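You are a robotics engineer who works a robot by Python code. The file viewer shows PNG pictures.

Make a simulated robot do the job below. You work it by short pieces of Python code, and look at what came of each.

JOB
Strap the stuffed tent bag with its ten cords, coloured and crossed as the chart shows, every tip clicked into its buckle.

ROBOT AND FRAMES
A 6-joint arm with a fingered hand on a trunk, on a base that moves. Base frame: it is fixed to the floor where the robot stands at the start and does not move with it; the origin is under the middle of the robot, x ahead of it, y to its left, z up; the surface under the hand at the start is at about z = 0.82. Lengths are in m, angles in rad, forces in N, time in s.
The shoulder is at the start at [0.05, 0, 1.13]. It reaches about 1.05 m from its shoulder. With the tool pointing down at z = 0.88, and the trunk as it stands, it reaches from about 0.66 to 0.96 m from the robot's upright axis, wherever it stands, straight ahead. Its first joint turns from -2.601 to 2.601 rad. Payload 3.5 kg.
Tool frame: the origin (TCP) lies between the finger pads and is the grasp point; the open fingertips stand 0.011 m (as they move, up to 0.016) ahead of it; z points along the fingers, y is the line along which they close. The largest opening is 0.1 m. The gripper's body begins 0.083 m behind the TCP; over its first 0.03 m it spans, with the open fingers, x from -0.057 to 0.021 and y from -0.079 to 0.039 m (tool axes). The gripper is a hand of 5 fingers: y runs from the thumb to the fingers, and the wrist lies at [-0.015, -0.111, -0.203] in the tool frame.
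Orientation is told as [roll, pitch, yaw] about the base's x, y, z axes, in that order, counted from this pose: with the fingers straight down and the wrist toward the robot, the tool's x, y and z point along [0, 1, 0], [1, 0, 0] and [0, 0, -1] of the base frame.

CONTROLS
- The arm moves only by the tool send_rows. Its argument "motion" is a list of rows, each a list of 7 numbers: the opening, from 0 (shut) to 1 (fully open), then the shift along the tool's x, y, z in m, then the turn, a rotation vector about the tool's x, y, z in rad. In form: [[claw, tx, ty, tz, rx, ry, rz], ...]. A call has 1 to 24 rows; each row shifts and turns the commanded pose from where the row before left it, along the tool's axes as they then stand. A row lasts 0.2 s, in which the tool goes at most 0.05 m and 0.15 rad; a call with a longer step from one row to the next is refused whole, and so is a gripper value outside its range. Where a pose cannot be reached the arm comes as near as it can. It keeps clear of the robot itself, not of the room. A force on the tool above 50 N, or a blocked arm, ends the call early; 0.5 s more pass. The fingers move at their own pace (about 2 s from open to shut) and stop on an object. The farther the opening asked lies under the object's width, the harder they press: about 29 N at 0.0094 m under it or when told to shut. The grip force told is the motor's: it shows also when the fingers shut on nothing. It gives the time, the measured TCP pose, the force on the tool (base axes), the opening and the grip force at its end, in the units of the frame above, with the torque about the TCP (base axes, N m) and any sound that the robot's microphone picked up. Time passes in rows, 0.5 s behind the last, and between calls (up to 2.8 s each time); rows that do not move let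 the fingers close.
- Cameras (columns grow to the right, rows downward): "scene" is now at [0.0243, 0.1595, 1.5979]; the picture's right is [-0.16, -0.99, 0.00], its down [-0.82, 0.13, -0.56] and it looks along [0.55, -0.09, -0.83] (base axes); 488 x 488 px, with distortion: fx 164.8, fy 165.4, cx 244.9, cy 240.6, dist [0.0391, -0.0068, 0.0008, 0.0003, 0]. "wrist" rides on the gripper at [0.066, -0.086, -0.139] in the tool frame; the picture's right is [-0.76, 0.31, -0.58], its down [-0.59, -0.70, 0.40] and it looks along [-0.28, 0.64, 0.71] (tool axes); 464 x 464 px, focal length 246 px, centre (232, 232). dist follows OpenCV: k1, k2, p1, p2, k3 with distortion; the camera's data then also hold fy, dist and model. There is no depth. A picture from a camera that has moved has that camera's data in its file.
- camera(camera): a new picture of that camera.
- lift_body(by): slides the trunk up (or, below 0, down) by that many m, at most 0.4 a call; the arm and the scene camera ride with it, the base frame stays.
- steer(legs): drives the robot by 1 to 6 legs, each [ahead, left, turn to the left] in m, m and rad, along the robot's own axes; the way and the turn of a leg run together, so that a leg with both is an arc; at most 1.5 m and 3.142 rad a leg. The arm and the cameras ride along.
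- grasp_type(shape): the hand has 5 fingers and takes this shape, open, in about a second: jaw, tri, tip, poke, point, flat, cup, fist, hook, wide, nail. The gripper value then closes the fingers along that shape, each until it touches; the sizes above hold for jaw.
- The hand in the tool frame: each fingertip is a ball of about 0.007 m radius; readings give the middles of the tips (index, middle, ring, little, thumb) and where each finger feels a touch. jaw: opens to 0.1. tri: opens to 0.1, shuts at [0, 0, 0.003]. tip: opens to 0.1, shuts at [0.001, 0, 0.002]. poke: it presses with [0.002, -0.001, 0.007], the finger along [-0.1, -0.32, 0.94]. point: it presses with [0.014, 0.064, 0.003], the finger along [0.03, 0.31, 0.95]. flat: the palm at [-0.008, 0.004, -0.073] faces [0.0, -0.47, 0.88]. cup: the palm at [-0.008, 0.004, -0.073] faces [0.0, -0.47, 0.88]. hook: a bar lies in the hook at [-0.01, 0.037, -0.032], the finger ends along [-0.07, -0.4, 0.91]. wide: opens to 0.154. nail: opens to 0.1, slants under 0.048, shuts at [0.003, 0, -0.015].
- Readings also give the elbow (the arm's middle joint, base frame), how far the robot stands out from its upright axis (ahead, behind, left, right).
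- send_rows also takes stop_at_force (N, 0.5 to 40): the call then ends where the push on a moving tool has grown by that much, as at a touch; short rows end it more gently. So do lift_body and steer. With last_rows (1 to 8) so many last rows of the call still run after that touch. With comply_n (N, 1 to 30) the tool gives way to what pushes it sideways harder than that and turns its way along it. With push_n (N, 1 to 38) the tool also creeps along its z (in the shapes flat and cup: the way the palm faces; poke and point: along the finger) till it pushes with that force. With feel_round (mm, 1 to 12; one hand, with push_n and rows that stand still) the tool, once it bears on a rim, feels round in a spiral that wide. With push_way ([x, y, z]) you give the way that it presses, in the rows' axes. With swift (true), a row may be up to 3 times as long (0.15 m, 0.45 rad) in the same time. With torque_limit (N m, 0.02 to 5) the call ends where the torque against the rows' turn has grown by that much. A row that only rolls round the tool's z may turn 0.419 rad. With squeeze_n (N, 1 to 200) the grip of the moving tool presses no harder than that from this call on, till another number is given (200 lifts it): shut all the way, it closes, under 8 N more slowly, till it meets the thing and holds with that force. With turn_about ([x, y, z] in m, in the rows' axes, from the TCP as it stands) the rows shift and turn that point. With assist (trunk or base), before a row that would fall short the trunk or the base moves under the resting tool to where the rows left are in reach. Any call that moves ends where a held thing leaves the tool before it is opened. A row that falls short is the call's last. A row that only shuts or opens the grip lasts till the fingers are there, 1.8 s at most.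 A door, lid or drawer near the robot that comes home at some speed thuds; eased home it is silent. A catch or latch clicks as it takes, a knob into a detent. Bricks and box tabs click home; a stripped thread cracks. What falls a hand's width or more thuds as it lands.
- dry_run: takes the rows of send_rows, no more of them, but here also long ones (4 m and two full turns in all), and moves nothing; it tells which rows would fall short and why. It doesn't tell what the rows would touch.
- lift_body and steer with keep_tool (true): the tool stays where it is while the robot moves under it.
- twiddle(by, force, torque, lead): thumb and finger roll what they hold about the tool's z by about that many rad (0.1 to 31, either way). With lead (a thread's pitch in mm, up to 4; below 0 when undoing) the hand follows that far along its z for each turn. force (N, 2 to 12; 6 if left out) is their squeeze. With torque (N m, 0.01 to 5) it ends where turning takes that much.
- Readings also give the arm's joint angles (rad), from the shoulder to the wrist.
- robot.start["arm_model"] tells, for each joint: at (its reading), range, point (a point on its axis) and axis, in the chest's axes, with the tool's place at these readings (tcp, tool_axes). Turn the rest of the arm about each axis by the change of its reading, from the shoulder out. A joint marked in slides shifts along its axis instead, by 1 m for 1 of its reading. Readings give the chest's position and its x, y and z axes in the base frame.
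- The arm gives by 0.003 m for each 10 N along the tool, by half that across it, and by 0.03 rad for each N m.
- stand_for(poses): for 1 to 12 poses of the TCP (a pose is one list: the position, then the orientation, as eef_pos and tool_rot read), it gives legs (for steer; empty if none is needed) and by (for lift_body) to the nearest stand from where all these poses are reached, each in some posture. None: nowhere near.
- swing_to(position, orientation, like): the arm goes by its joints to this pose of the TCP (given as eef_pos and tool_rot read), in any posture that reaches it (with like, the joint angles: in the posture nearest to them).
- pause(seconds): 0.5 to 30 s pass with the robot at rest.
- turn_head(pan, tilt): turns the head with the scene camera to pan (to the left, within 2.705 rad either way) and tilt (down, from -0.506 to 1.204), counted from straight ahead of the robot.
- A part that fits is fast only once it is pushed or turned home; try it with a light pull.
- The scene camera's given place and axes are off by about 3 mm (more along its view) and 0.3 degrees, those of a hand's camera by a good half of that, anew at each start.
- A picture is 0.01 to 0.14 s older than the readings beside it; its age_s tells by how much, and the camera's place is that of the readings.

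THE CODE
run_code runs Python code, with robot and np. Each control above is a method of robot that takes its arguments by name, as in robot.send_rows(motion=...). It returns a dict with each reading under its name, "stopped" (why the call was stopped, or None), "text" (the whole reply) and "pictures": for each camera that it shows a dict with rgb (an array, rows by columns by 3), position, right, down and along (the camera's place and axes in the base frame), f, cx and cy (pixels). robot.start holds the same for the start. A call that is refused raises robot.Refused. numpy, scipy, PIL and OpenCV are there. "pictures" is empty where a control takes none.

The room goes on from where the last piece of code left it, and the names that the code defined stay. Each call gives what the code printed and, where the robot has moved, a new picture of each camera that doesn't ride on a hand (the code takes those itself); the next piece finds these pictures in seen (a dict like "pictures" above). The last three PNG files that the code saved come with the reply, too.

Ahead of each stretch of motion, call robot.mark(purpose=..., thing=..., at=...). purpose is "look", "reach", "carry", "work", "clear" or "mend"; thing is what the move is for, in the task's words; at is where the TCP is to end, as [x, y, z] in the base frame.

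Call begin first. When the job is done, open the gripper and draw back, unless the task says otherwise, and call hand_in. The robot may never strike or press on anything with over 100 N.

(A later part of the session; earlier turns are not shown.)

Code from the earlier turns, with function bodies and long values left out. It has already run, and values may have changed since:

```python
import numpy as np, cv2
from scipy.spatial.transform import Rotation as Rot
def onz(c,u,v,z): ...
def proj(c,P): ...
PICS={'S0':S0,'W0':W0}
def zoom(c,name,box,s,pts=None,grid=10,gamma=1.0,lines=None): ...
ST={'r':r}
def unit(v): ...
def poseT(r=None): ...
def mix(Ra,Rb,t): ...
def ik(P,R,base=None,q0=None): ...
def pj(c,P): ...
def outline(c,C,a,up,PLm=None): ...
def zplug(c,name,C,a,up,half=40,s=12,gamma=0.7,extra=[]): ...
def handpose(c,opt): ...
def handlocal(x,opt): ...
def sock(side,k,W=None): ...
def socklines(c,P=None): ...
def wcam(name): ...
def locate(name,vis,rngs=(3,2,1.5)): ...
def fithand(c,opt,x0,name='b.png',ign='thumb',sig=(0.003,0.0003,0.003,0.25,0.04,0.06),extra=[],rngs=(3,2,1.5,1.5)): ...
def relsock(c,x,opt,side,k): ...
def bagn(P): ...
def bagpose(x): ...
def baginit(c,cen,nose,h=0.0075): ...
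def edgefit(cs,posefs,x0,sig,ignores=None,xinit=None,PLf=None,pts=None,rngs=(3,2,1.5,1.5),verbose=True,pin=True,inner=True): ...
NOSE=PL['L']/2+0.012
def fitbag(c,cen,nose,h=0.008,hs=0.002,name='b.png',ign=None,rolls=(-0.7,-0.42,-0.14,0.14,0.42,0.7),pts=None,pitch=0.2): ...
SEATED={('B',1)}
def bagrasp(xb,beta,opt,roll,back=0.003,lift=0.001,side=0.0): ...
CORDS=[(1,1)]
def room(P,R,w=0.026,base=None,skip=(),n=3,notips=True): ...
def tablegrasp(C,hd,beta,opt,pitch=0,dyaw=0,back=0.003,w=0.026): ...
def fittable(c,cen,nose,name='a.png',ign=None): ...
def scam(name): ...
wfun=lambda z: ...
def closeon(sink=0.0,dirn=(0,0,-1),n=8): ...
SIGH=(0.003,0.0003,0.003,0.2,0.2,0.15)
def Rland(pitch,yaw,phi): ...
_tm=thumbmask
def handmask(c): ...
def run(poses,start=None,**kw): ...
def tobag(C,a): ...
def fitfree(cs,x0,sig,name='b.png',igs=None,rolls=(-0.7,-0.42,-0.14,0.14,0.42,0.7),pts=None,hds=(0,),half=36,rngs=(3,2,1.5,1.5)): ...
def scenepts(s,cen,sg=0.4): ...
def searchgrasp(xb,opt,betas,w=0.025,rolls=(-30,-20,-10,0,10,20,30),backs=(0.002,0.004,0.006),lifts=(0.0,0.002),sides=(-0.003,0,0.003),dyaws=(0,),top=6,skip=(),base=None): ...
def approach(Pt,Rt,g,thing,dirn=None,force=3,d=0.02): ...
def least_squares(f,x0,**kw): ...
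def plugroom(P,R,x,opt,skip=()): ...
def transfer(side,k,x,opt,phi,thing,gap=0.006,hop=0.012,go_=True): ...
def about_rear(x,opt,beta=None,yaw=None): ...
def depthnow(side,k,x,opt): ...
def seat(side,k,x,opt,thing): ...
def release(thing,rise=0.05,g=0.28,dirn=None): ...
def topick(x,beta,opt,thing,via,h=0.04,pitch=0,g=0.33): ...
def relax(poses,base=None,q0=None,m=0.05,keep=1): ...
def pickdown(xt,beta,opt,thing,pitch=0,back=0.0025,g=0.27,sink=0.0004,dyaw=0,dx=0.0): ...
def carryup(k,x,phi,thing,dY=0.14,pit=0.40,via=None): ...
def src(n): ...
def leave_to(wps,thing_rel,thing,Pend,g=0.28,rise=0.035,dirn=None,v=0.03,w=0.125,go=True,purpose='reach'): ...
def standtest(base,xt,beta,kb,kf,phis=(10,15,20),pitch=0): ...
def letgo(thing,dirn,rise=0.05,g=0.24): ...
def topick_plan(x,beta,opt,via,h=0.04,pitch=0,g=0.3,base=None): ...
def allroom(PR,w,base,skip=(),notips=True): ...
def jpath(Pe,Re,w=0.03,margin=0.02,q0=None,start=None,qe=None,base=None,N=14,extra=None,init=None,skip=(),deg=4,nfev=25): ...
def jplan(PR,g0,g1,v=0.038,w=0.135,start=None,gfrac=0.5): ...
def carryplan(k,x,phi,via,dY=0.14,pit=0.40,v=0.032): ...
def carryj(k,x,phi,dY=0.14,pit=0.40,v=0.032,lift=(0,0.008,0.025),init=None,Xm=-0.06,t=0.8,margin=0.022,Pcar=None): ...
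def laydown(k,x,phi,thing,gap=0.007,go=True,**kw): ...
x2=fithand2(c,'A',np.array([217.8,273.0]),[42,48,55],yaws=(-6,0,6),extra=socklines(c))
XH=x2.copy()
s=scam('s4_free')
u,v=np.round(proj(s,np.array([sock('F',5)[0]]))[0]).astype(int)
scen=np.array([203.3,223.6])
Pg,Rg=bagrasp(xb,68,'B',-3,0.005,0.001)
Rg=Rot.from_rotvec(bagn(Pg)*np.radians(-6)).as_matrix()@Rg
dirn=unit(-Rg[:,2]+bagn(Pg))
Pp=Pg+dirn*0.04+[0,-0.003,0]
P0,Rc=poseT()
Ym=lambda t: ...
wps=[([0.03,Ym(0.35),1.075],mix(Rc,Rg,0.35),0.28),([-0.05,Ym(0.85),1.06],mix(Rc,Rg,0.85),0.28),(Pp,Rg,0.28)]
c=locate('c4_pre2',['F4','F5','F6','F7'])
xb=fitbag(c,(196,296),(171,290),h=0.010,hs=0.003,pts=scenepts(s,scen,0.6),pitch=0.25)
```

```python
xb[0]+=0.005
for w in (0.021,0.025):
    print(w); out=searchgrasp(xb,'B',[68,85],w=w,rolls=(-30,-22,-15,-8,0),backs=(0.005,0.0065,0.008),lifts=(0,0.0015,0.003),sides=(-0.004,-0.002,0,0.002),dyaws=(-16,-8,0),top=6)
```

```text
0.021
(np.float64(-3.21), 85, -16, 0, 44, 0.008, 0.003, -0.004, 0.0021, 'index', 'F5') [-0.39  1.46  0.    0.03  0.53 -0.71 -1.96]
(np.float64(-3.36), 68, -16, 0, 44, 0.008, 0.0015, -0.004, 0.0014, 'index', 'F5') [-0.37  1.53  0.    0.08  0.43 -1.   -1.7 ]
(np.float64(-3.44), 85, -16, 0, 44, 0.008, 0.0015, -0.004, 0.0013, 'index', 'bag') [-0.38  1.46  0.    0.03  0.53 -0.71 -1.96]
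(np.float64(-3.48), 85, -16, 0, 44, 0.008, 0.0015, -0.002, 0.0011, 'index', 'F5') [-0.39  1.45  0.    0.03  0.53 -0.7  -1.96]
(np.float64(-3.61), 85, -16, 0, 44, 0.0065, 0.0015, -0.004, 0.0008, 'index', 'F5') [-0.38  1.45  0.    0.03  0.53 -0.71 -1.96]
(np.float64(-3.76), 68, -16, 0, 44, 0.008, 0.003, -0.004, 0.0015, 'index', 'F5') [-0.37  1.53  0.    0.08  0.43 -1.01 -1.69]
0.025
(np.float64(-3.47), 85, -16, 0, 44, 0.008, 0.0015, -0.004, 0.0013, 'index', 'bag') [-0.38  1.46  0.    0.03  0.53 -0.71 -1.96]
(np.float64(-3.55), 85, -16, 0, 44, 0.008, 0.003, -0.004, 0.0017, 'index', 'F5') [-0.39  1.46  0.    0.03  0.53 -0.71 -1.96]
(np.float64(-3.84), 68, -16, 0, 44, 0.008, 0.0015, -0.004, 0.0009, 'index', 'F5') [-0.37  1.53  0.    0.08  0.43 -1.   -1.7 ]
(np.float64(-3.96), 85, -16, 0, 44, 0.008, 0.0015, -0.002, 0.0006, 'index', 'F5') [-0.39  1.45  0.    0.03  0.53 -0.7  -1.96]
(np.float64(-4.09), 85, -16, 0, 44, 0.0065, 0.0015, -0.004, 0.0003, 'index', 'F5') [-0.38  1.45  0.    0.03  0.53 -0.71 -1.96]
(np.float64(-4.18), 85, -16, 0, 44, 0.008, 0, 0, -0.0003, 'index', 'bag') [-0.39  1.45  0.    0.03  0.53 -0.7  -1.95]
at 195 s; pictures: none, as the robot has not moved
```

```python
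out=searchgrasp(xb,'B',[72],w=0.022,rolls=(-3,),backs=(0.007,),lifts=(0.001,),sides=(-0.003,),dyaws=(-13,),top=1)
Pt,Rt=out[0][-2:]; c0=c
r=approach(Pt,Rt,0.22,'white cord')
c=wcam('c4_at'); c=locate('c4_at',['F6','F7']); 
x1=fitfree([c0,c],xb,[0.1,0.01,0.004,0.3,0.3,1.5],name='a.png')
P,R=poseT(); print('plug in tool',R.T@(bagpose(x1)[0]-P),R.T@bagpose(x1)[1])
```

```text
(np.float64(-4.83), 72, -13, -3, 41, 0.007, 0.001, -0.003, -0.0008, 'index', 'F5') [-0.36  1.52  0.    0.07  0.48 -0.99 -1.83]
[(0.004, 'index', 'F5'), (0.003, 'index', 'F5'), (0.002, 'index', 'F5'), (0.0, 'index', 'F5'), (-0.001, 'index', 'F5')]
rows 9 bad [] slide 0.062 0.073 J6 -1.14 -0.99 J5 0.39 0.48 J7 -1.83 -1.75
every row is in reach
t 197.0 P [-0.0702  0.009   0.9838] z [ 0.58 -0.04 -0.81] y [-0.22  0.95 -0.2 ] F(T) [-0.7  0.3  0.8] w 0.0222 gf 0.1 q [-0.36, 1.52, 0.0, 0.07, 0.48, -0.99, -1.83]
[[0.0, 0.019, 0.0034], [-0.0079, -0.0116, -0.033], [-0.0239, -0.0157, -0.04], [-0.0327, -0.0157, -0.0483], [0.0001, -0.0207, 0.003]]
c4_at camTCP [-0.0708  0.0083  0.9823] minus reading [-0.0007 -0.0007 -0.0015] [ 0.0017  0.0016 -0.0003]
locate [ 0.0008 -0.0006  0.0002 -0.0002 -0.0004 -0.0004] n 46 med 0.24
   -19.1 [0.0069 0.0118] [ -51.9 -149.     5.6  -10.3]
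   -18.0 [0.0069 0.0118] [ -51.9 -148.8    6.   -10.4]
   -17.9 [0.007  0.0118] [ -51.8 -148.     7.9  -10.3]
   -15.9 [0.0081 0.0095] [ -52.5 -151.8   -0.2   37.6]
efit [-0.9042  0.0068  0.0121 -2.5898  0.1235 -0.1863] +- [0.0017 0.0004 0.0007 0.0235 0.0398 0.0157] cost 32.9 n 127
C [-0.073   0.0068  0.9738] a [-0.6193 -0.5203 -0.588 ] up [-0.6427 -0.0942  0.7603] deg [ -51.8 -148.4    7.1  -10.7] h 0.0121
plug in tool [0.0073 0.0016 0.0054] [ 0.959  -0.2443  0.1435]
at 197 s; pictures: scene, a.png
```

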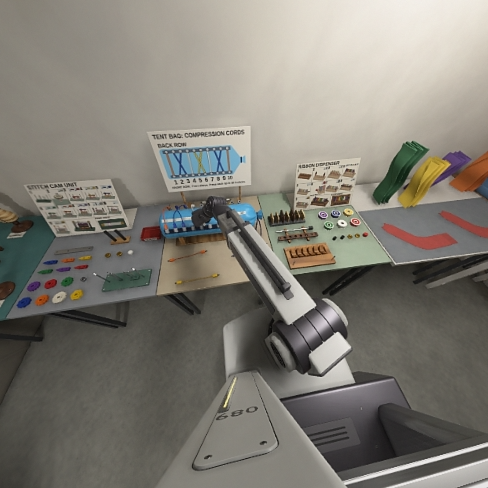

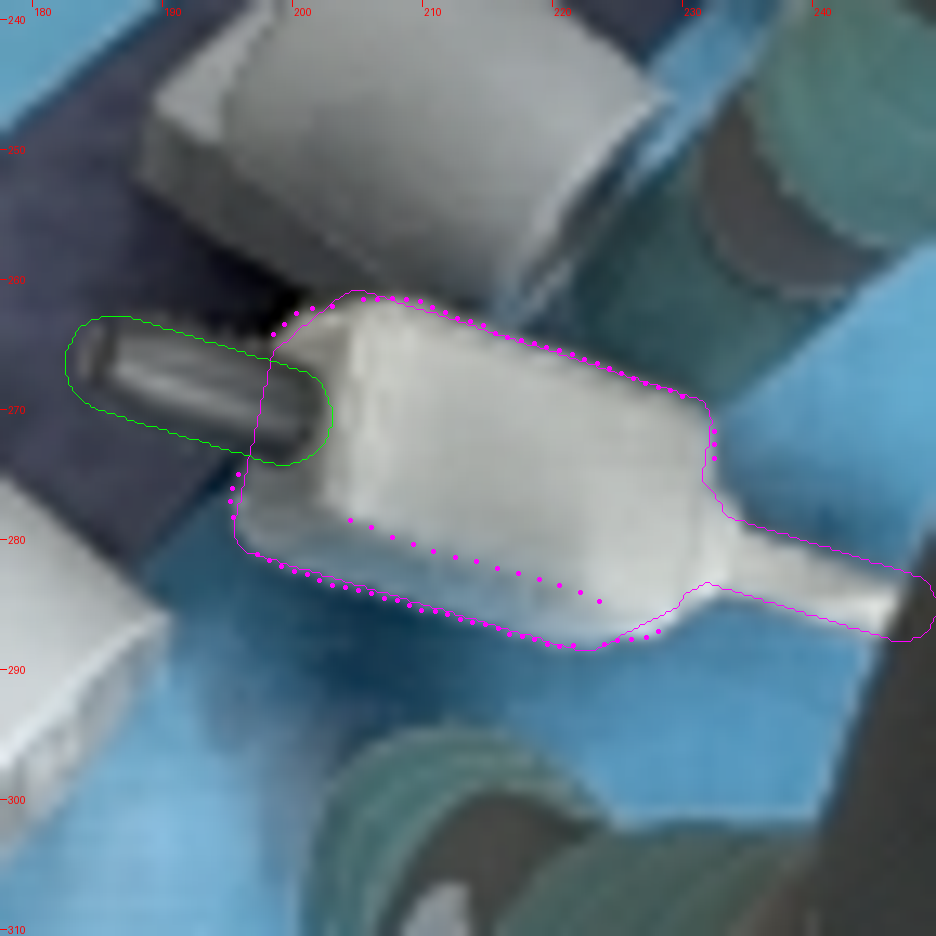

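```python
P,R=poseT(); r=closeon(0.0015,R[:,0],n=6)
c=wcam('c4_held2'); c=locate('c4_held2',['F6','F7'])
XH=fithand(c,'B',[0.006,0.001,0.0054,np.radians(80),np.radians(8),0],sig=SIGH,ign=handmask(c),extra=socklines(c)); relsock(c,XH,'B','F',4)
```

```text
>> mean force: [0.33, -0.61, 0.36]
  >> touch: [[0.0015, 0.0115, 0.0027], -, -, -, [0.0014, -0.003, 0.0008]]
t 199.1 P [-0.071   0.0068  0.9823] z [ 0.58 -0.04 -0.81] y [-0.22  0.95 -0.2 ] F(T) [ 0.5 -0.3  1. ] w 0.0088 gf 20.2 q [-0.36, 1.52, 0.0, 0.07, 0.48, -0.99, -1.83]
[[0.0005, 0.0131, 0.0033], [-0.0075, -0.0158, -0.0479], [-0.0227, -0.0194, -0.0542], [-0.0316, -0.0172, -0.0628], [0.0002, -0.0075, 0.0004]]
c4_held2 camTCP [-0.0717  0.0081  0.9816] minus reading [-0.0007  0.0013 -0.0007] [ 0.0019  0.0012 -0.0014]
locate [ 0.0011 -0.0006  0.0007 -0.0001 -0.0007 -0.0005] n 45 med 0.22
efit [ 0.0056  0.0042  0.0084  1.5849  0.0685 -0.1441] +- [0.0002 0.0003 0.0005 0.0472 0.0302 0.044 ] cost 6.8 n 36
angles [90.8091  3.9229 -8.2561] nose(tool) [0.0291 0.0026 0.0082]
nose: depth 0.0159 radial 0.0025 lateral(Y) -0.0672; axis err radial 19.7 lateral -20.4 deg
at 199 s; pictures: scene, b.png
```

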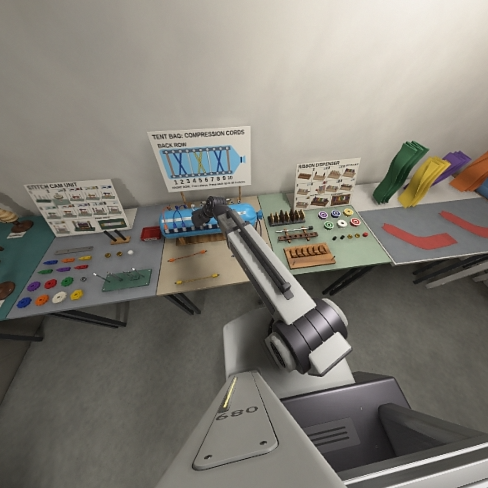

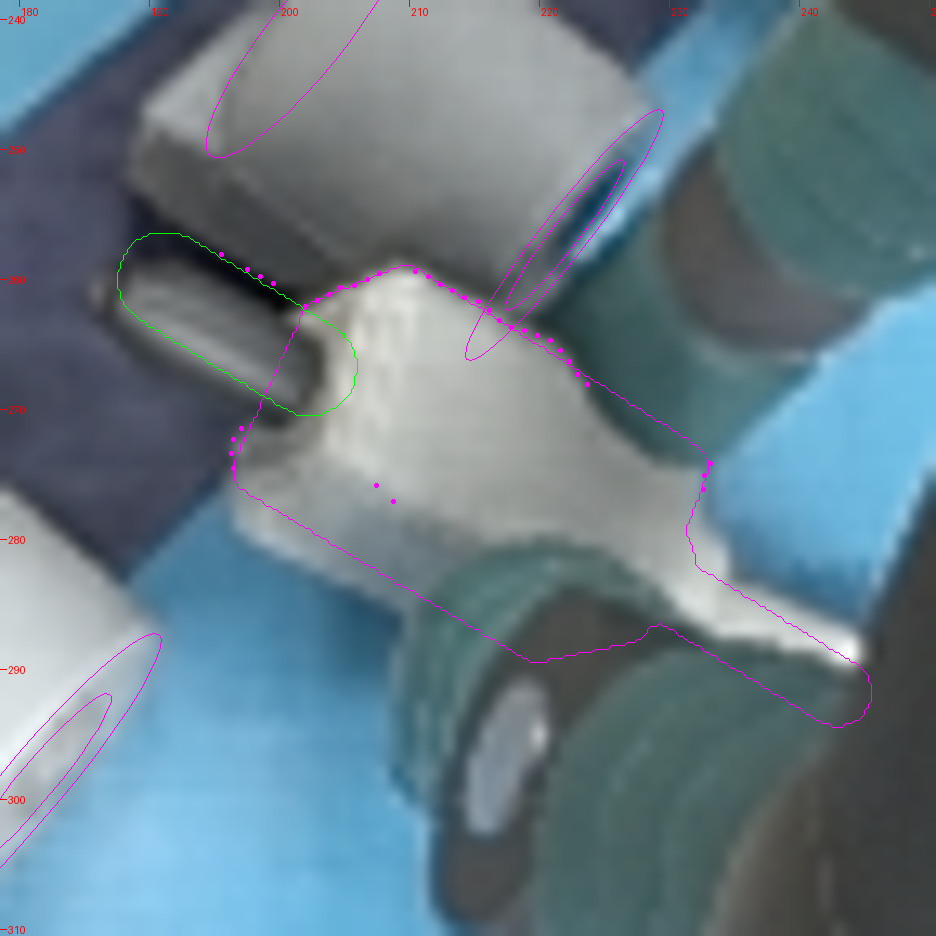

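```python
def handmask2(c):
    m=_tm(c).copy(); P,R=c['tool']; ix=np.array(c['r']['fingertips'][0]); uv,z=pj(c,P+R@ix)
    mm=np.zeros(m.shape,np.uint8); cv2.circle(mm,tuple(int(round(t)) for t in uv[0]),12,1,-1); return m|(mm>0)
def fitmulti(c,opt,x0,betas,yaws=(0,8),zs=(0,),sig=(0.003,0.0012,0.002,0.25,0.12,0.15),name='b.png',extra=[],ig=None,pts=None):
    f=handpose(c,opt); ig=handmask2(c) if ig is None else ig; best=[]
    for b_ in betas:
      for yw in yaws:
        for dz in zs:
          xi=np.array(x0,float); xi[3]=np.radians(b_); xi[4]=np.radians(yw); xi[2]+=dz
          x=edgefit(c,f,x0,sig,ig,xinit=xi,verbose=False,pts=pts); best.append((ST['cost']-0.4*len(ST['E'][0]),x))
    best.sort(key=lambda t:t[0])
    for sc,x in best[:4]: C,a,_=handlocal(x,opt); print('  ',round(sc,1),x[:3],np.degrees(x[3:]).round(1),'nose',C+a*NOSE)
    x=edgefit(c,f,x0,sig,ig,xinit=best[0][1],rngs=(1.5,),pts=pts)
    uv,_=pj(c,f(x)[0]);u,v=np.round(uv[0]).astype(int)
    if name: zoom(c,name,(u-36,v-36,u+36,v+36),13,pts=ST['E'][0],lines=outline(c,*f(x))+extra,gamma=0.7)
    return x
XH=fitmulti(c,'B',[0.006,0.0025,0.005,np.radians(82),np.radians(2),0],[75,82,90],yaws=(-4,2,8),zs=(-0.0015,0,0.0015))
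```

```text
-8.0 [0.0067 0.0019 0.0056] [92.3  2.9 -6.8] nose [0.0301 0.0007 0.0047]
   -7.7 [0.0067 0.0019 0.0055] [92.6  3.  -6.6] nose [0.0302 0.0007 0.0045]
   -7.6 [0.0067 0.0019 0.0054] [91.9  2.8 -7.5] nose [0.0301 0.0007 0.0047]
   -7.4 [0.0067 0.0019 0.0055] [92.6  3.  -6.5] nose [0.0302 0.0006 0.0045]
efit [ 0.0067  0.0019  0.0056  1.6136  0.0517 -0.1133] +- [0.0004 0.0008 0.0011 0.036  0.024  0.0508] cost 3.6 n 29
at 199 s; pictures: b.png
```

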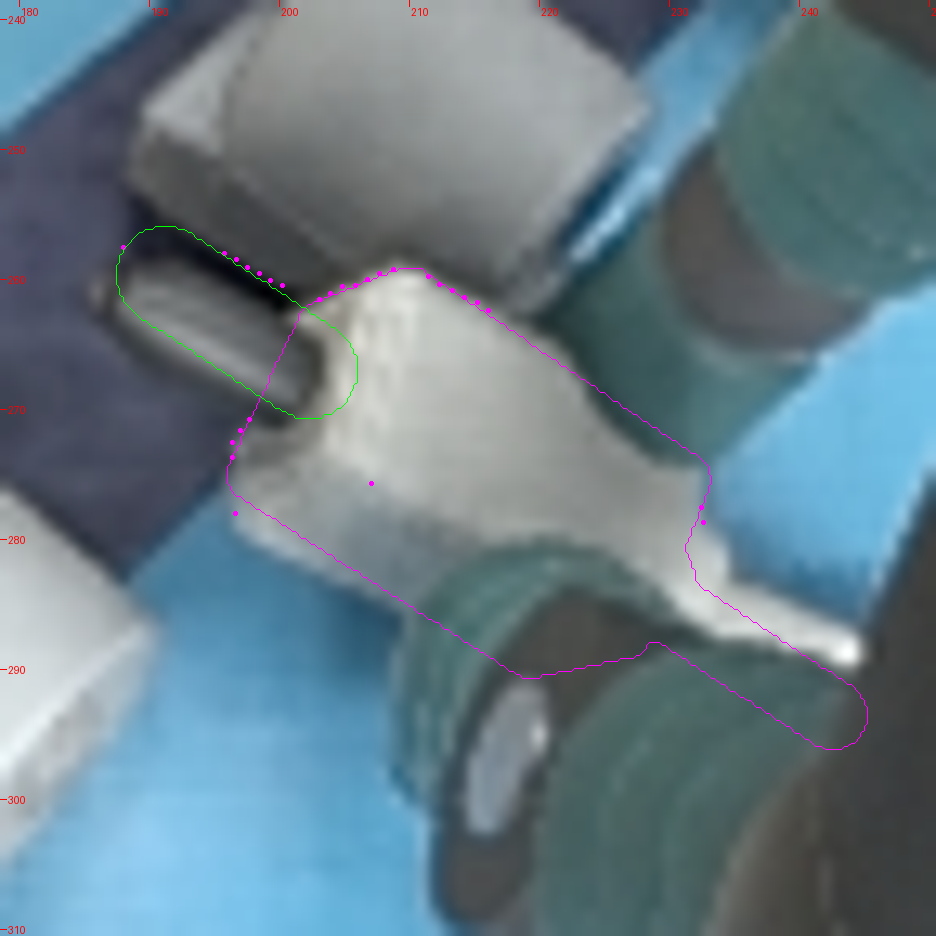

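```python
def linepts(c,opt,pinpx=None,cordpx=None,sg=0.5):
    f=handpose(c,opt)
    def pts(x):
        C,a,up=f(x); o=[]
        if pinpx is not None: o+=list((pj(c,C+a*(NOSE-0.002))[0][0]-pinpx)/sg)
        if cordpx is not None:
            u0=pj(c,C)[0][0];u1=pj(c,C-a*0.018)[0][0]; t=unit(u1-u0); o.append(np.cross(t,np.array(cordpx)-u0)/sg)
        return np.array(o)
    return pts
XH=fitmulti(c,'B',[0.006,0.0025,0.005,np.radians(82),np.radians(2),0],[78,85],yaws=(0,6),pts=linepts(c,'B',(188.8,262.3),(236,284.6),0.3))
transfer('F',4,XH,'B',-3,'white cord',go_=False)
```

```text
-1.7 [0.0077 0.0012 0.0039] [92.3 11.5  2.9] nose [ 0.0307 -0.0035  0.0028]
   -1.7 [0.0077 0.0012 0.0039] [92.3 11.5  2.9] nose [ 0.0307 -0.0035  0.0028]
   -1.7 [0.0076 0.0013 0.004 ] [91.8 11.2  2. ] nose [ 0.0306 -0.0032  0.0032]
   -1.7 [0.0076 0.0013 0.004 ] [91.8 11.2  2. ] nose [ 0.0306 -0.0032  0.0032]
efit [0.0077 0.0012 0.0039 1.6117 0.2008 0.05  ] +- [0.0004 0.0007 0.0012 0.0306 0.0178 0.0566] cost 9.9 n 29
[(0.0056, 'F5'), (0.0114, 'bag'), (0.0146, 'bag'), (0.0137, 'F5'), (0.0118, 'F5'), (0.0118, 'F5'), (0.0128, 'F5'), (0.0168, 'bag'), (0.0121, 'F4'), (0.011, 'F4'), (0.006, 'F4')]
room [((0.005, 'thumb', 'bag'), 0), ((0.009, 'thumb', 'bag'), 10), ((0.01, 'index', 'bag'), 1)]
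rows 11 bad [] slide 0.021 0.07 J6 -0.98 -0.29 J5 0.48 1.28 J7 -2.39 -1.82
every row is in reach
at 199 s; pictures: scene, b.png
```

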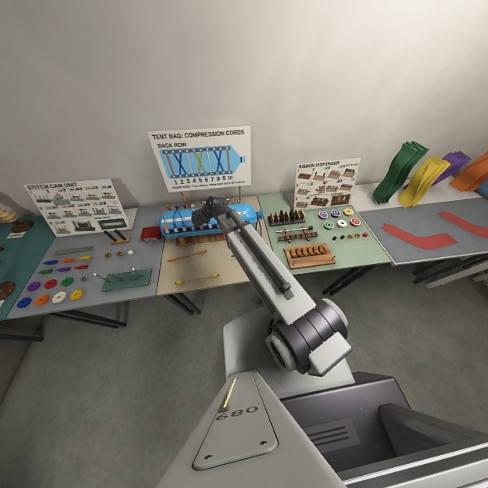

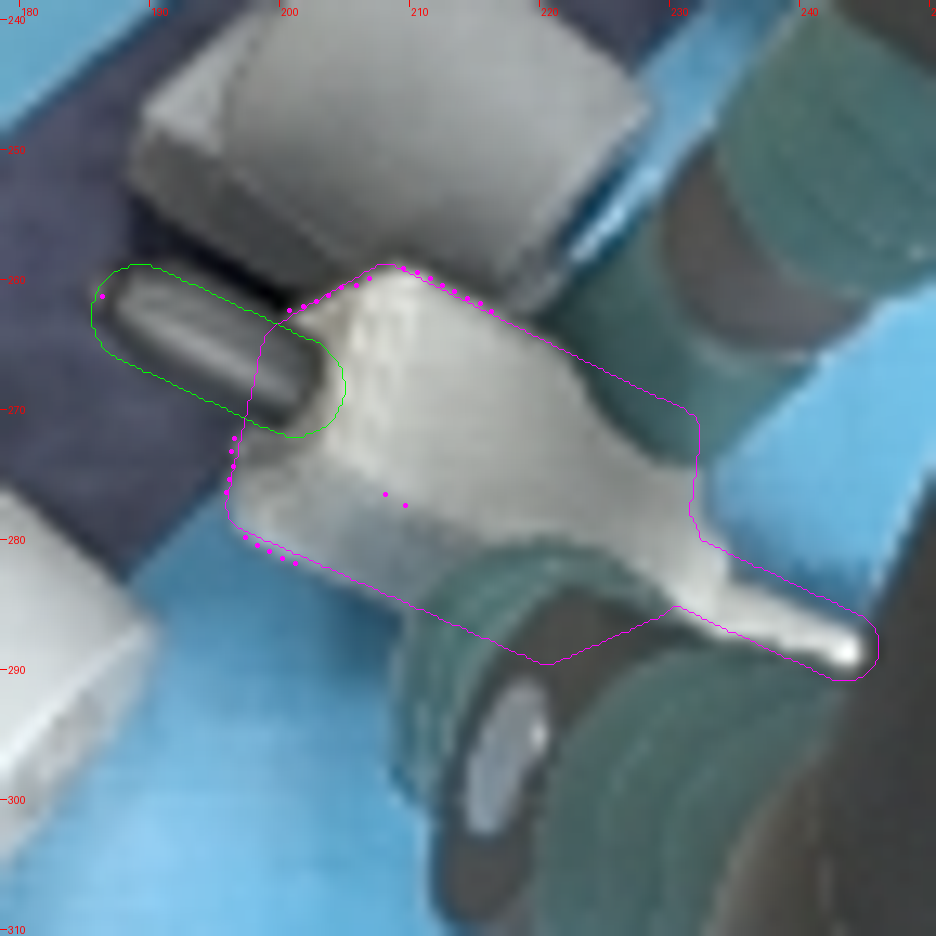

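```python
XH=np.array([0.0074,0.0016,0.0044,np.radians(88),np.radians(9.5),0])
r=transfer('F',4,XH,'B',0,'white cord')
c=wcam('c4_F'); c=locate('c4_F',['F4','F5','F6'])
XH=fitmulti(c,'B',XH,[82,90],yaws=(4,10),extra=socklines(c)); relsock(c,XH,'B','F',4)
```

```text
[(0.0055, 'F5'), (0.0119, 'bag'), (0.0147, 'bag'), (0.0123, 'F5'), (0.0117, 'F5'), (0.0123, 'F5'), (0.0168, 'bag'), (0.0122, 'F4'), (0.0111, 'F4'), (0.006, 'F4')]
room [((0.005, 'thumb', 'bag'), 0), ((0.01, 'index', 'bag'), 1), ((0.011, 'thumb', 'bag'), 9)]
rows 10 bad [] slide 0.027 0.071 J6 -0.98 -0.31 J5 0.48 0.68 J7 -1.82 -1.74
every row is in reach
  >> touch: [[0.0015, 0.0107, 0.003], -, -, -, [0.001, -0.0028, 0.0008]]
t 201.6 P [-0.0606  0.0649  1.0034] z [ 0.8   0.01 -0.6 ] y [0.09 0.99 0.14] F(T) [-0.5 -0.2 -0.4] w 0.0087 gf 20.0 q [-0.49, 1.4, 0.0, 0.02, 0.68, -0.32, -1.78]
c4_F camTCP [-0.0609  0.0657  1.0031] minus reading [-0.0003  0.0009 -0.0003] [-0.0011  0.0022 -0.0011]
locate [ 0.     -0.0001  0.0006 -0.0003 -0.0004  0.0001] n 74 med 0.14
   -13.4 [0.0073 0.0014 0.0039] [93.1  9.   2.3] nose [ 0.0305 -0.0023  0.0025]
   -13.4 [0.0073 0.0014 0.0039] [93.1  9.   2.4] nose [ 0.0305 -0.0023  0.0025]
   -13.3 [0.0073 0.0014 0.0038] [93.   9.   2.3] nose [ 0.0305 -0.0023  0.0026]
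   -13.2 [0.0073 0.0014 0.0038] [93.   9.   2.8] nose [ 0.0305 -0.0023  0.0025]
efit [0.0073 0.0014 0.0038 1.621  0.1563 0.0395] +- [0.0004 0.0007 0.0012 0.0322 0.0213 0.0479] cost 1.1 n 36
nose: depth -0.0061 radial 0.0029 lateral(Y) 0.0000; axis err radial 5.3 lateral 0.2 deg
at 202 s; pictures: scene, b.png
```

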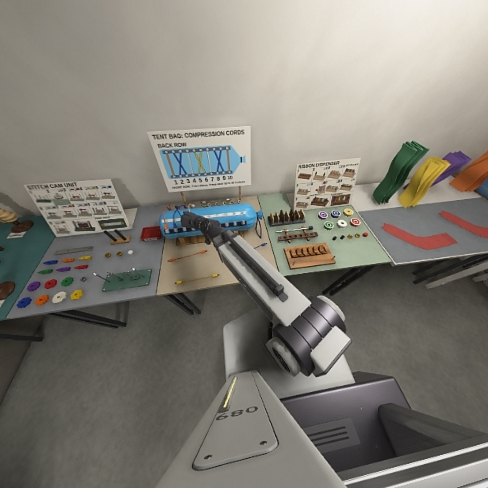

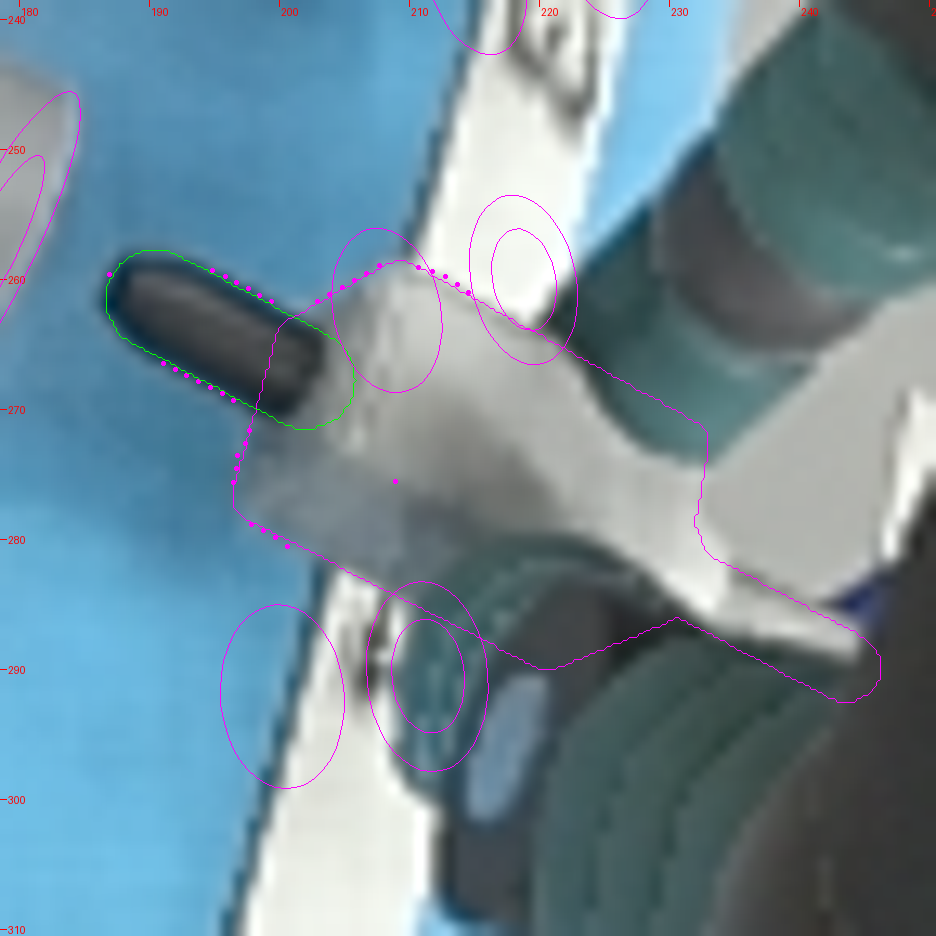

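```python
XH=np.array([0.0068,0.0022,0.005,np.radians(92),np.radians(9),0])
r=seat('F',4,XH,'B','white cord')
c=wcam('c4_Fin'); zoom(c,'a.png',(120,180,320,380),5)
```

```text
rows 5 bad [] slide 0.024 0.027 J6 -0.31 -0.29 J5 0.69 0.72 J7 -1.82 -1.78
  >> touch: [[0.0011, 0.0101, 0.0027], -, -, -, [0.0011, -0.0043, 0.0019]]
  >> stopped in row 5: the force on the tool changed by as much as was asked; the commanded pose now lies on the row's line, as far along as the tool got
t 203.3 P [-0.0676  0.0639  0.9922] z [ 0.8   0.01 -0.6 ] y [0.09 0.99 0.13] F(T) [ 0.3 -1.6  1.8] w 0.0098 gf 19.7 q [-0.49, 1.38, 0.0, 0.02, 0.72, -0.3, -1.81]
depth 0.0067
  >> touch: [[0.0015, 0.0126, 0.0028], -, -, -, [-0.0012, -0.0029, 0.0026]]
  >> heard: snap
t 205.2 P [-0.0726  0.0648  0.9865] z [ 0.8   0.01 -0.59] y [0.09 0.99 0.14] F(T) [ 4.1  1.2 11.5] w 0.013 gf 19.9 q [-0.5, 1.36, 0.0, 0.02, 0.76, -0.27, -1.85]
depth 0.0141
c4_Fin camTCP [-0.0724  0.0642  0.9853] minus reading [ 0.0002 -0.0006 -0.0012] [ 0.0021 -0.0018 -0.0011]
at 205 s; pictures: scene, a.png
```

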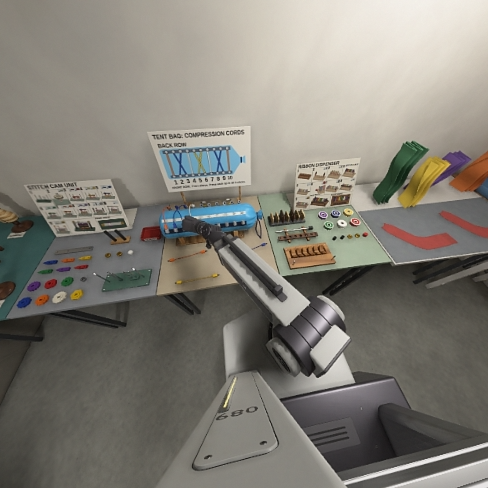

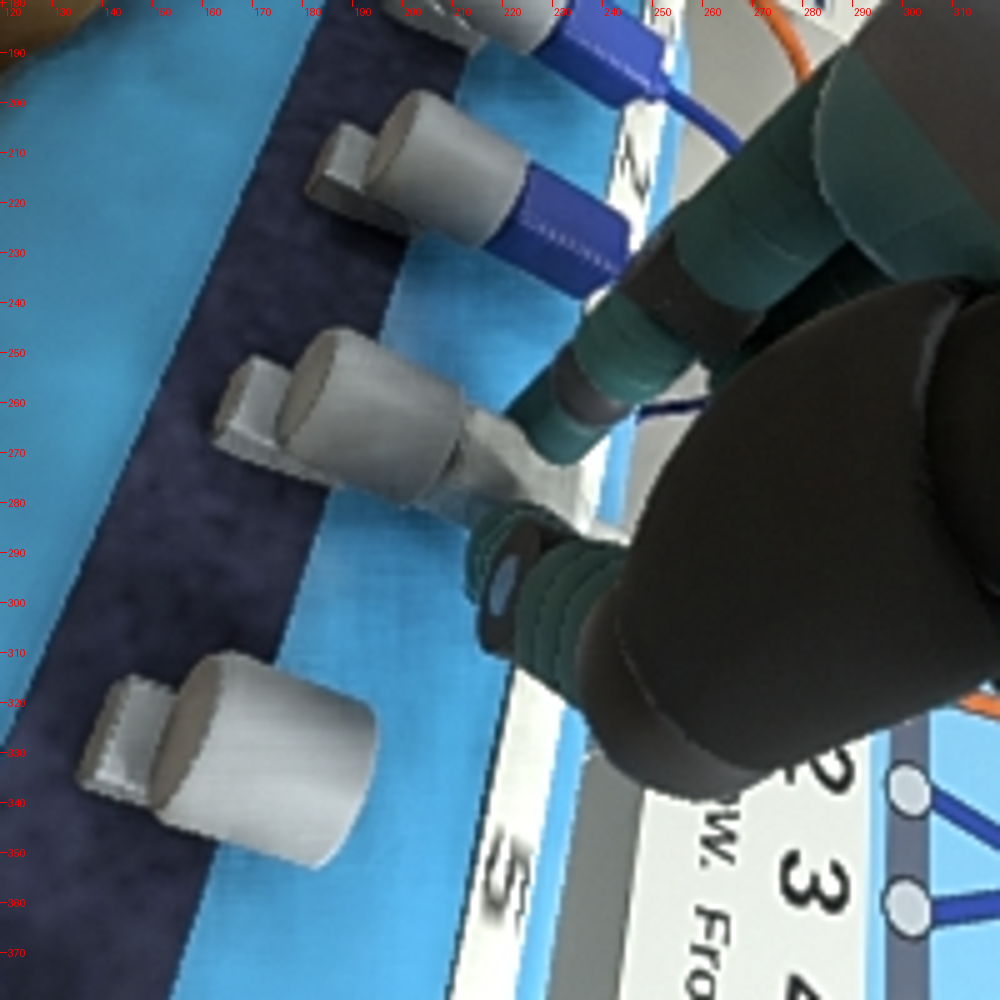

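```python
CORDS.append((4,4)); print(SEATED)
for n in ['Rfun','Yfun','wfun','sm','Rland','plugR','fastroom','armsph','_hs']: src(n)
cu=locate('c4_up',['B4','B5','B6','B7','B8','B9','F4'])
zoom(cu,'a.png',(80,290,200,464),5.5,gamma=0.8)
cl=PICS['c4_lay']; zoom(cl,'b.png',(250,350,340,464),8,gamma=0.8)
```

```text
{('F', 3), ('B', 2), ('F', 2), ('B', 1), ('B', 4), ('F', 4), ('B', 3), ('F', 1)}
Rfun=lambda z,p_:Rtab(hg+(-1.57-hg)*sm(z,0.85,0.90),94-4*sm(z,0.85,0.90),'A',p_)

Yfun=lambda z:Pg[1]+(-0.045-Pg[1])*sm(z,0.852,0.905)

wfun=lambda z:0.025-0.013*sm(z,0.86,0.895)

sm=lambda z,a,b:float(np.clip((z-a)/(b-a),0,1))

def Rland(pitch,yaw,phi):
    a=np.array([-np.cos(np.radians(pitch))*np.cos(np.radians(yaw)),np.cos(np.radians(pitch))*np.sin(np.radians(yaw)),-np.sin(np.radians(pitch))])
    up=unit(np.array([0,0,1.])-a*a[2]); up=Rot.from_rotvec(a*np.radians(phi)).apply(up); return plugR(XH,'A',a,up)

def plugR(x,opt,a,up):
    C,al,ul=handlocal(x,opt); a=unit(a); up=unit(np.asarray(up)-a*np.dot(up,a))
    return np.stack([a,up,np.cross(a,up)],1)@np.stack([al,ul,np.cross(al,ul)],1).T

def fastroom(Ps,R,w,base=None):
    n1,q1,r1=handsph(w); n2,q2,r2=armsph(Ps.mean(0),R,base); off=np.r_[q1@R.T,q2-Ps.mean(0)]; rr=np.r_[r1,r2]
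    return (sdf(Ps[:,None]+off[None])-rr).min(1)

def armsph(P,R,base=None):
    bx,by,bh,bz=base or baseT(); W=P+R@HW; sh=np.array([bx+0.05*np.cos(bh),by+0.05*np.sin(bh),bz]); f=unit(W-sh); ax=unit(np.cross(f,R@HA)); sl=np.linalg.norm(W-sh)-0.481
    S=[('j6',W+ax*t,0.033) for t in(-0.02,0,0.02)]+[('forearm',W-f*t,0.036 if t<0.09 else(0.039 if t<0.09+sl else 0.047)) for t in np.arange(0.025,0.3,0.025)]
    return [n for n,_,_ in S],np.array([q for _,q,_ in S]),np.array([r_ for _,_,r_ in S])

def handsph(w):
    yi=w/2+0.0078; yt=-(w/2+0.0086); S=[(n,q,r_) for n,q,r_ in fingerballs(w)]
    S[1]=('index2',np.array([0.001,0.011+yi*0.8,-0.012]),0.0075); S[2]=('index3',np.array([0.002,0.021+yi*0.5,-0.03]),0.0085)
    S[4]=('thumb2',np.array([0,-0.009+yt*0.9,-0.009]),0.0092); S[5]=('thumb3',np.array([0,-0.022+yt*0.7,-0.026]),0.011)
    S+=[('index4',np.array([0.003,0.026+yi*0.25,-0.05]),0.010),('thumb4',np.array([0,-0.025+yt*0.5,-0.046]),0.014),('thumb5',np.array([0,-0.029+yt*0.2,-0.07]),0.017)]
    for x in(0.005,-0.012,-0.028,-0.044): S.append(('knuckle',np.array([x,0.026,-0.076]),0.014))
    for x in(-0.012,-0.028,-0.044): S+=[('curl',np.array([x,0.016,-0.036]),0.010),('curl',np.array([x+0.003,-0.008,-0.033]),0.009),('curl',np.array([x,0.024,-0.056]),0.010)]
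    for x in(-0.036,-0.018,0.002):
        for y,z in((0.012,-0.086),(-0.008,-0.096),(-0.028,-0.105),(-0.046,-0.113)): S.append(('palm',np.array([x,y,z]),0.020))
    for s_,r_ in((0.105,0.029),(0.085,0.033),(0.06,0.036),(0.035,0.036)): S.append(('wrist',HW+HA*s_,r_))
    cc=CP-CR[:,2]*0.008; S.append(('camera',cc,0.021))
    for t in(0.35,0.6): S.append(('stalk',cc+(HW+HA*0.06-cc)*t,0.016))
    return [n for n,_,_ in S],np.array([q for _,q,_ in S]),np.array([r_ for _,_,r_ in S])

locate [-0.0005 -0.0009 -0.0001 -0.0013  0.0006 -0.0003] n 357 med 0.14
at 205 s; pictures: a.png, b.png
```

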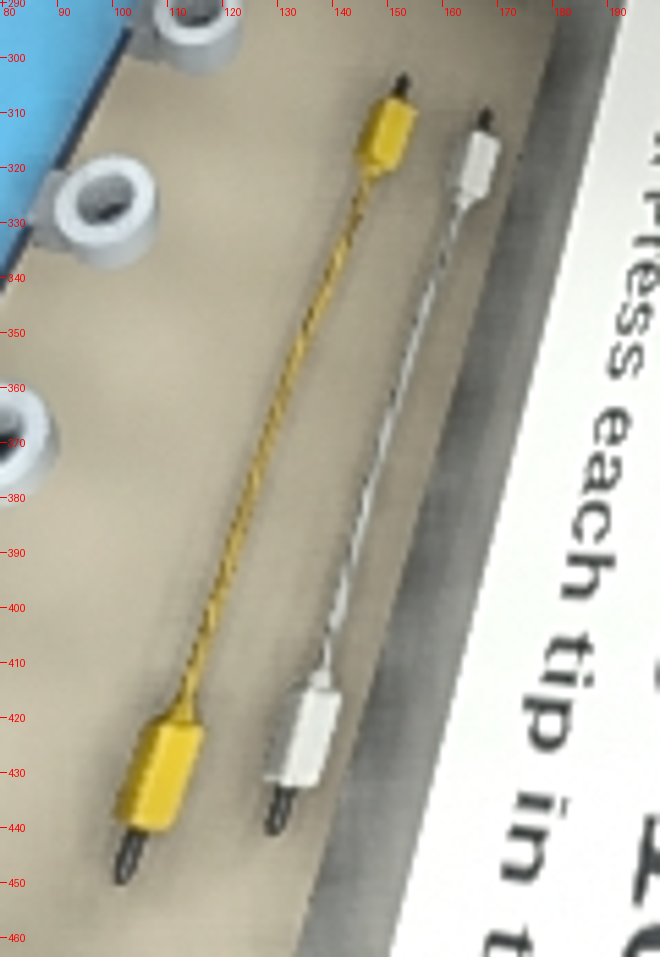

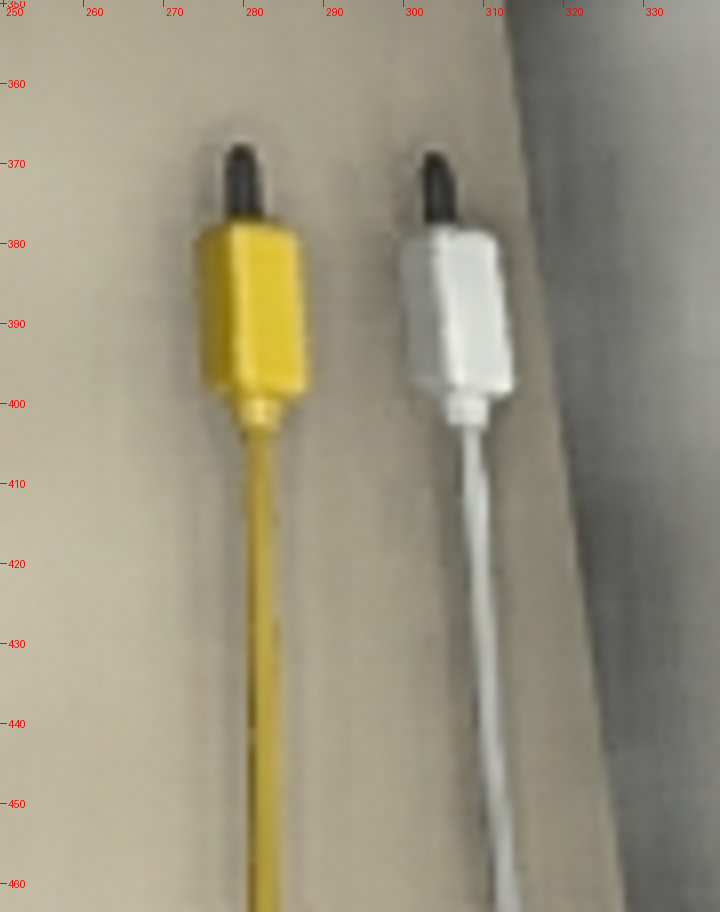

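```python
cl=PICS['c4_lay']; z=np.zeros((464,464),bool)
RC={}
RC['yL']=fittable(cl,(281,388),(279.7,368),None,z); RC['wL']=fittable(cl,(306.5,388.5),(304,369),None,z)
RC['yL2']=fittable(cu,(149.8,314),(153,303.5),None,z); RC['wL2']=fittable(cu,(166,320),(168,309.5),None,z)
RC['yR']=fittable(cu,(108.5,430),(101.3,450),None,z); RC['wR']=fittable(cu,(134.5,423.5),(129,441),None,z)
print(RC)
print('table edge',onz(cl,313,355,0.82),onz(cl,327,460,0.82),onz(cu,176,320,0.82),onz(cu,138,445,0.82))
for nm,opt,base in [('yR','A',(-0.70,-0.29,0.012,1.208)),('yL','B',(-0.70,-0.17,0.012,1.208))]:
    x=RC[nm]
    for beta in (80,90,100):
        for pitch in (-10,-5,0,5):
            Pg,Rg=tablegrasp(x[:2],x[2],beta,opt,pitch); q,ok=ik(Pg,Rg,base,[-0.2,1.3,0,0.3,0,-0.9,0])
            print(nm,beta,pitch,ok,q.round(2)[[3,4,5,6]],room(Pg,Rg,0.025,base,n=3))
```

```text
efit [0.22   0.0305 1.5803] +- [0.0001 0.0002 0.0137] cost 8.7 n 62
efit [0.2617 0.0347 1.6048] +- [0.0001 0.0002 0.0162] cost 6.6 n 55
efit [0.2201 0.0305 1.595 ] +- [0.0003 0.0005 0.0369] cost 3.6 n 24
efit [0.2612 0.0347 1.6062] +- [0.0004 0.0006 0.0413] cost 2.6 n 19
efit [ 0.2202 -0.158  -1.5957] +- [0.0002 0.0002 0.0167] cost 10.7 n 54
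efit [ 0.2629 -0.144  -1.5679] +- [0.0002 0.0003 0.0211] cost 6.9 n 39
{'yL': array([0.22  , 0.0305, 1.5803]), 'wL': array([0.2617, 0.0347, 1.6048]), 'yL2': array([0.2201, 0.0305, 1.595 ]), 'wL2': array([0.2612, 0.0347, 1.6062]), 'yR': array([ 0.2202, -0.158 , -1.5957]), 'wR': array([ 0.2629, -0.144 , -1.5679])}
table edge [0.2867 0.0819 0.82  ] [ 0.2866 -0.0374  0.82  ] [0.2935 0.0487 0.82  ] [ 0.2865 -0.1701  0.82  ]
yR 80 -10 False [ 0.35 -0.29 -0.96  0.26] [(-0.027, 'wrist', 'chart'), (-0.003, 'j6', 'chart'), (0.003, 'stalk', 'chart')]
yR 80 -5 True [ 0.33 -0.34 -0.87  0.31] [(-0.017, 'wrist', 'chart'), (0.012, 'j6', 'chart'), (0.014, 'stalk', 'chart')]
yR 80 0 True [ 0.31 -0.4  -0.78  0.38] [(-0.003, 'wrist', 'chart'), (0.018, 'camera', 'B7'), (0.021, 'forearm', 'bag')]
yR 80 5 True [ 0.3  -0.47 -0.69  0.45] [(0.006, 'camera', 'B7'), (0.008, 'wrist', 'B8'), (0.008, 'j6', 'B8')]
yR 90 -10 False [ 0.34 -0.1  -0.92  0.22] [(-0.027, 'wrist', 'chart'), (-0.002, 'stalk', 'chart'), (-0.002, 'j6', 'chart')]
yR 90 -5 True [ 0.32 -0.13 -0.82  0.24] [(-0.016, 'wrist', 'chart'), (0.01, 'stalk', 'chart'), (0.012, 'palm', 'post')]
yR 90 0 True [ 0.31 -0.17 -0.72  0.28] [(-0.002, 'wrist', 'chart'), (0.012, 'palm', 'post'), (0.019, 'wrist', 'B9')]
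yR 90 5 True [ 0.29 -0.22 -0.62  0.32] [(0.003, 'wrist', 'B9'), (0.009, 'camera', 'B7'), (0.012, 'wrist', 'chart')]
yR 100 -10 False [ 0.33  0.1  -0.89  0.16] [(-0.026, 'wrist', 'chart'), (-0.009, 'wrist', 'post'), (-0.005, 'camera', 'chart')]
yR 100 -5 True [ 0.32  0.09 -0.78  0.15] [(-0.012, 'wrist', 'chart'), (-0.007, 'palm', 'post'), (-0.003, 'wrist', 'post')]
yR 100 0 True [ 0.3   0.09 -0.68  0.15] [(-0.008, 'palm', 'post'), (0.001, 'wrist', 'post'), (0.002, 'wrist', 'chart')]
yR 100 5 True [ 0.29  0.08 -0.58  0.14] [(-0.005, 'palm', 'post'), (0.001, 'wrist', 'B10'), (0.006, 'wrist', 'post')]
yL 80 -10 False [ 0.34  0.08 -0.88  0.21] [(-0.027, 'wrist', 'chart'), (-0.004, 'j6', 'chart'), (-0.003, 'camera', 'chart')]
yL 80 -5 True [ 0.33  0.06 -0.78  0.21] [(-0.013, 'wrist', 'chart'), (0.01, 'stalk', 'chart'), (0.011, 'j6', 'chart')]
yL 80 0 True [ 0.31  0.05 -0.68  0.21] [(0.001, 'wrist', 'chart'), (0.017, 'forearm', 'bag'), (0.017, 'wrist', 'B6')]
yL 80 5 True [ 0.3   0.03 -0.58  0.22] [(0.001, 'wrist', 'B6'), (0.008, 'forearm', 'bag'), (0.009, 'camera', 'B4')]
yL 90 -10 False [ 0.35 -0.12 -0.93  0.26] [(-0.027, 'wrist', 'chart'), (-0.004, 'j6', 'chart'), (-0.002, 'stalk', 'chart')]
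yL 90 -5 False [ 0.33 -0.16 -0.83  0.29] [(-0.016, 'wrist', 'chart'), (0.011, 'stalk', 'chart'), (0.012, 'j6', 'chart')]
yL 90 0 True [ 0.32 -0.2  -0.73  0.33] [(-0.002, 'wrist', 'chart'), (0.02, 'wrist', 'B5'), (0.021, 'forearm', 'bag')]
yL 90 5 True [ 0.3  -0.26 -0.63  0.38] [(0.005, 'wrist', 'B5'), (0.01, 'camera', 'B3'), (0.011, 'wrist', 'chart')]
yL 100 -10 False [ 0.36 -0.31 -0.98  0.31] [(-0.027, 'wrist', 'chart'), (-0.003, 'j6', 'chart'), (0.003, 'stalk', 'chart')]
yL 100 -5 False [ 0.34 -0.36 -0.89  0.36] [(-0.017, 'wrist', 'chart'), (0.012, 'j6', 'chart'), (0.015, 'stalk', 'chart')]
yL 100 0 True [ 0.33 -0.42 -0.8   0.42] [(-0.002, 'wrist', 'chart'), (0.012, 'j6', 'plugB4'), (0.014, 'camera', 'B3')]
yL 100 5 True [ 0.31 -0.5  -0.71  0.5 ] [(-0.007, 'j6', 'plugB4'), (-0.002, 'j6', 'cord4'), (0.002, 'camera', 'B3')]
at 205 s; pictures: none, as the robot has not moved
```

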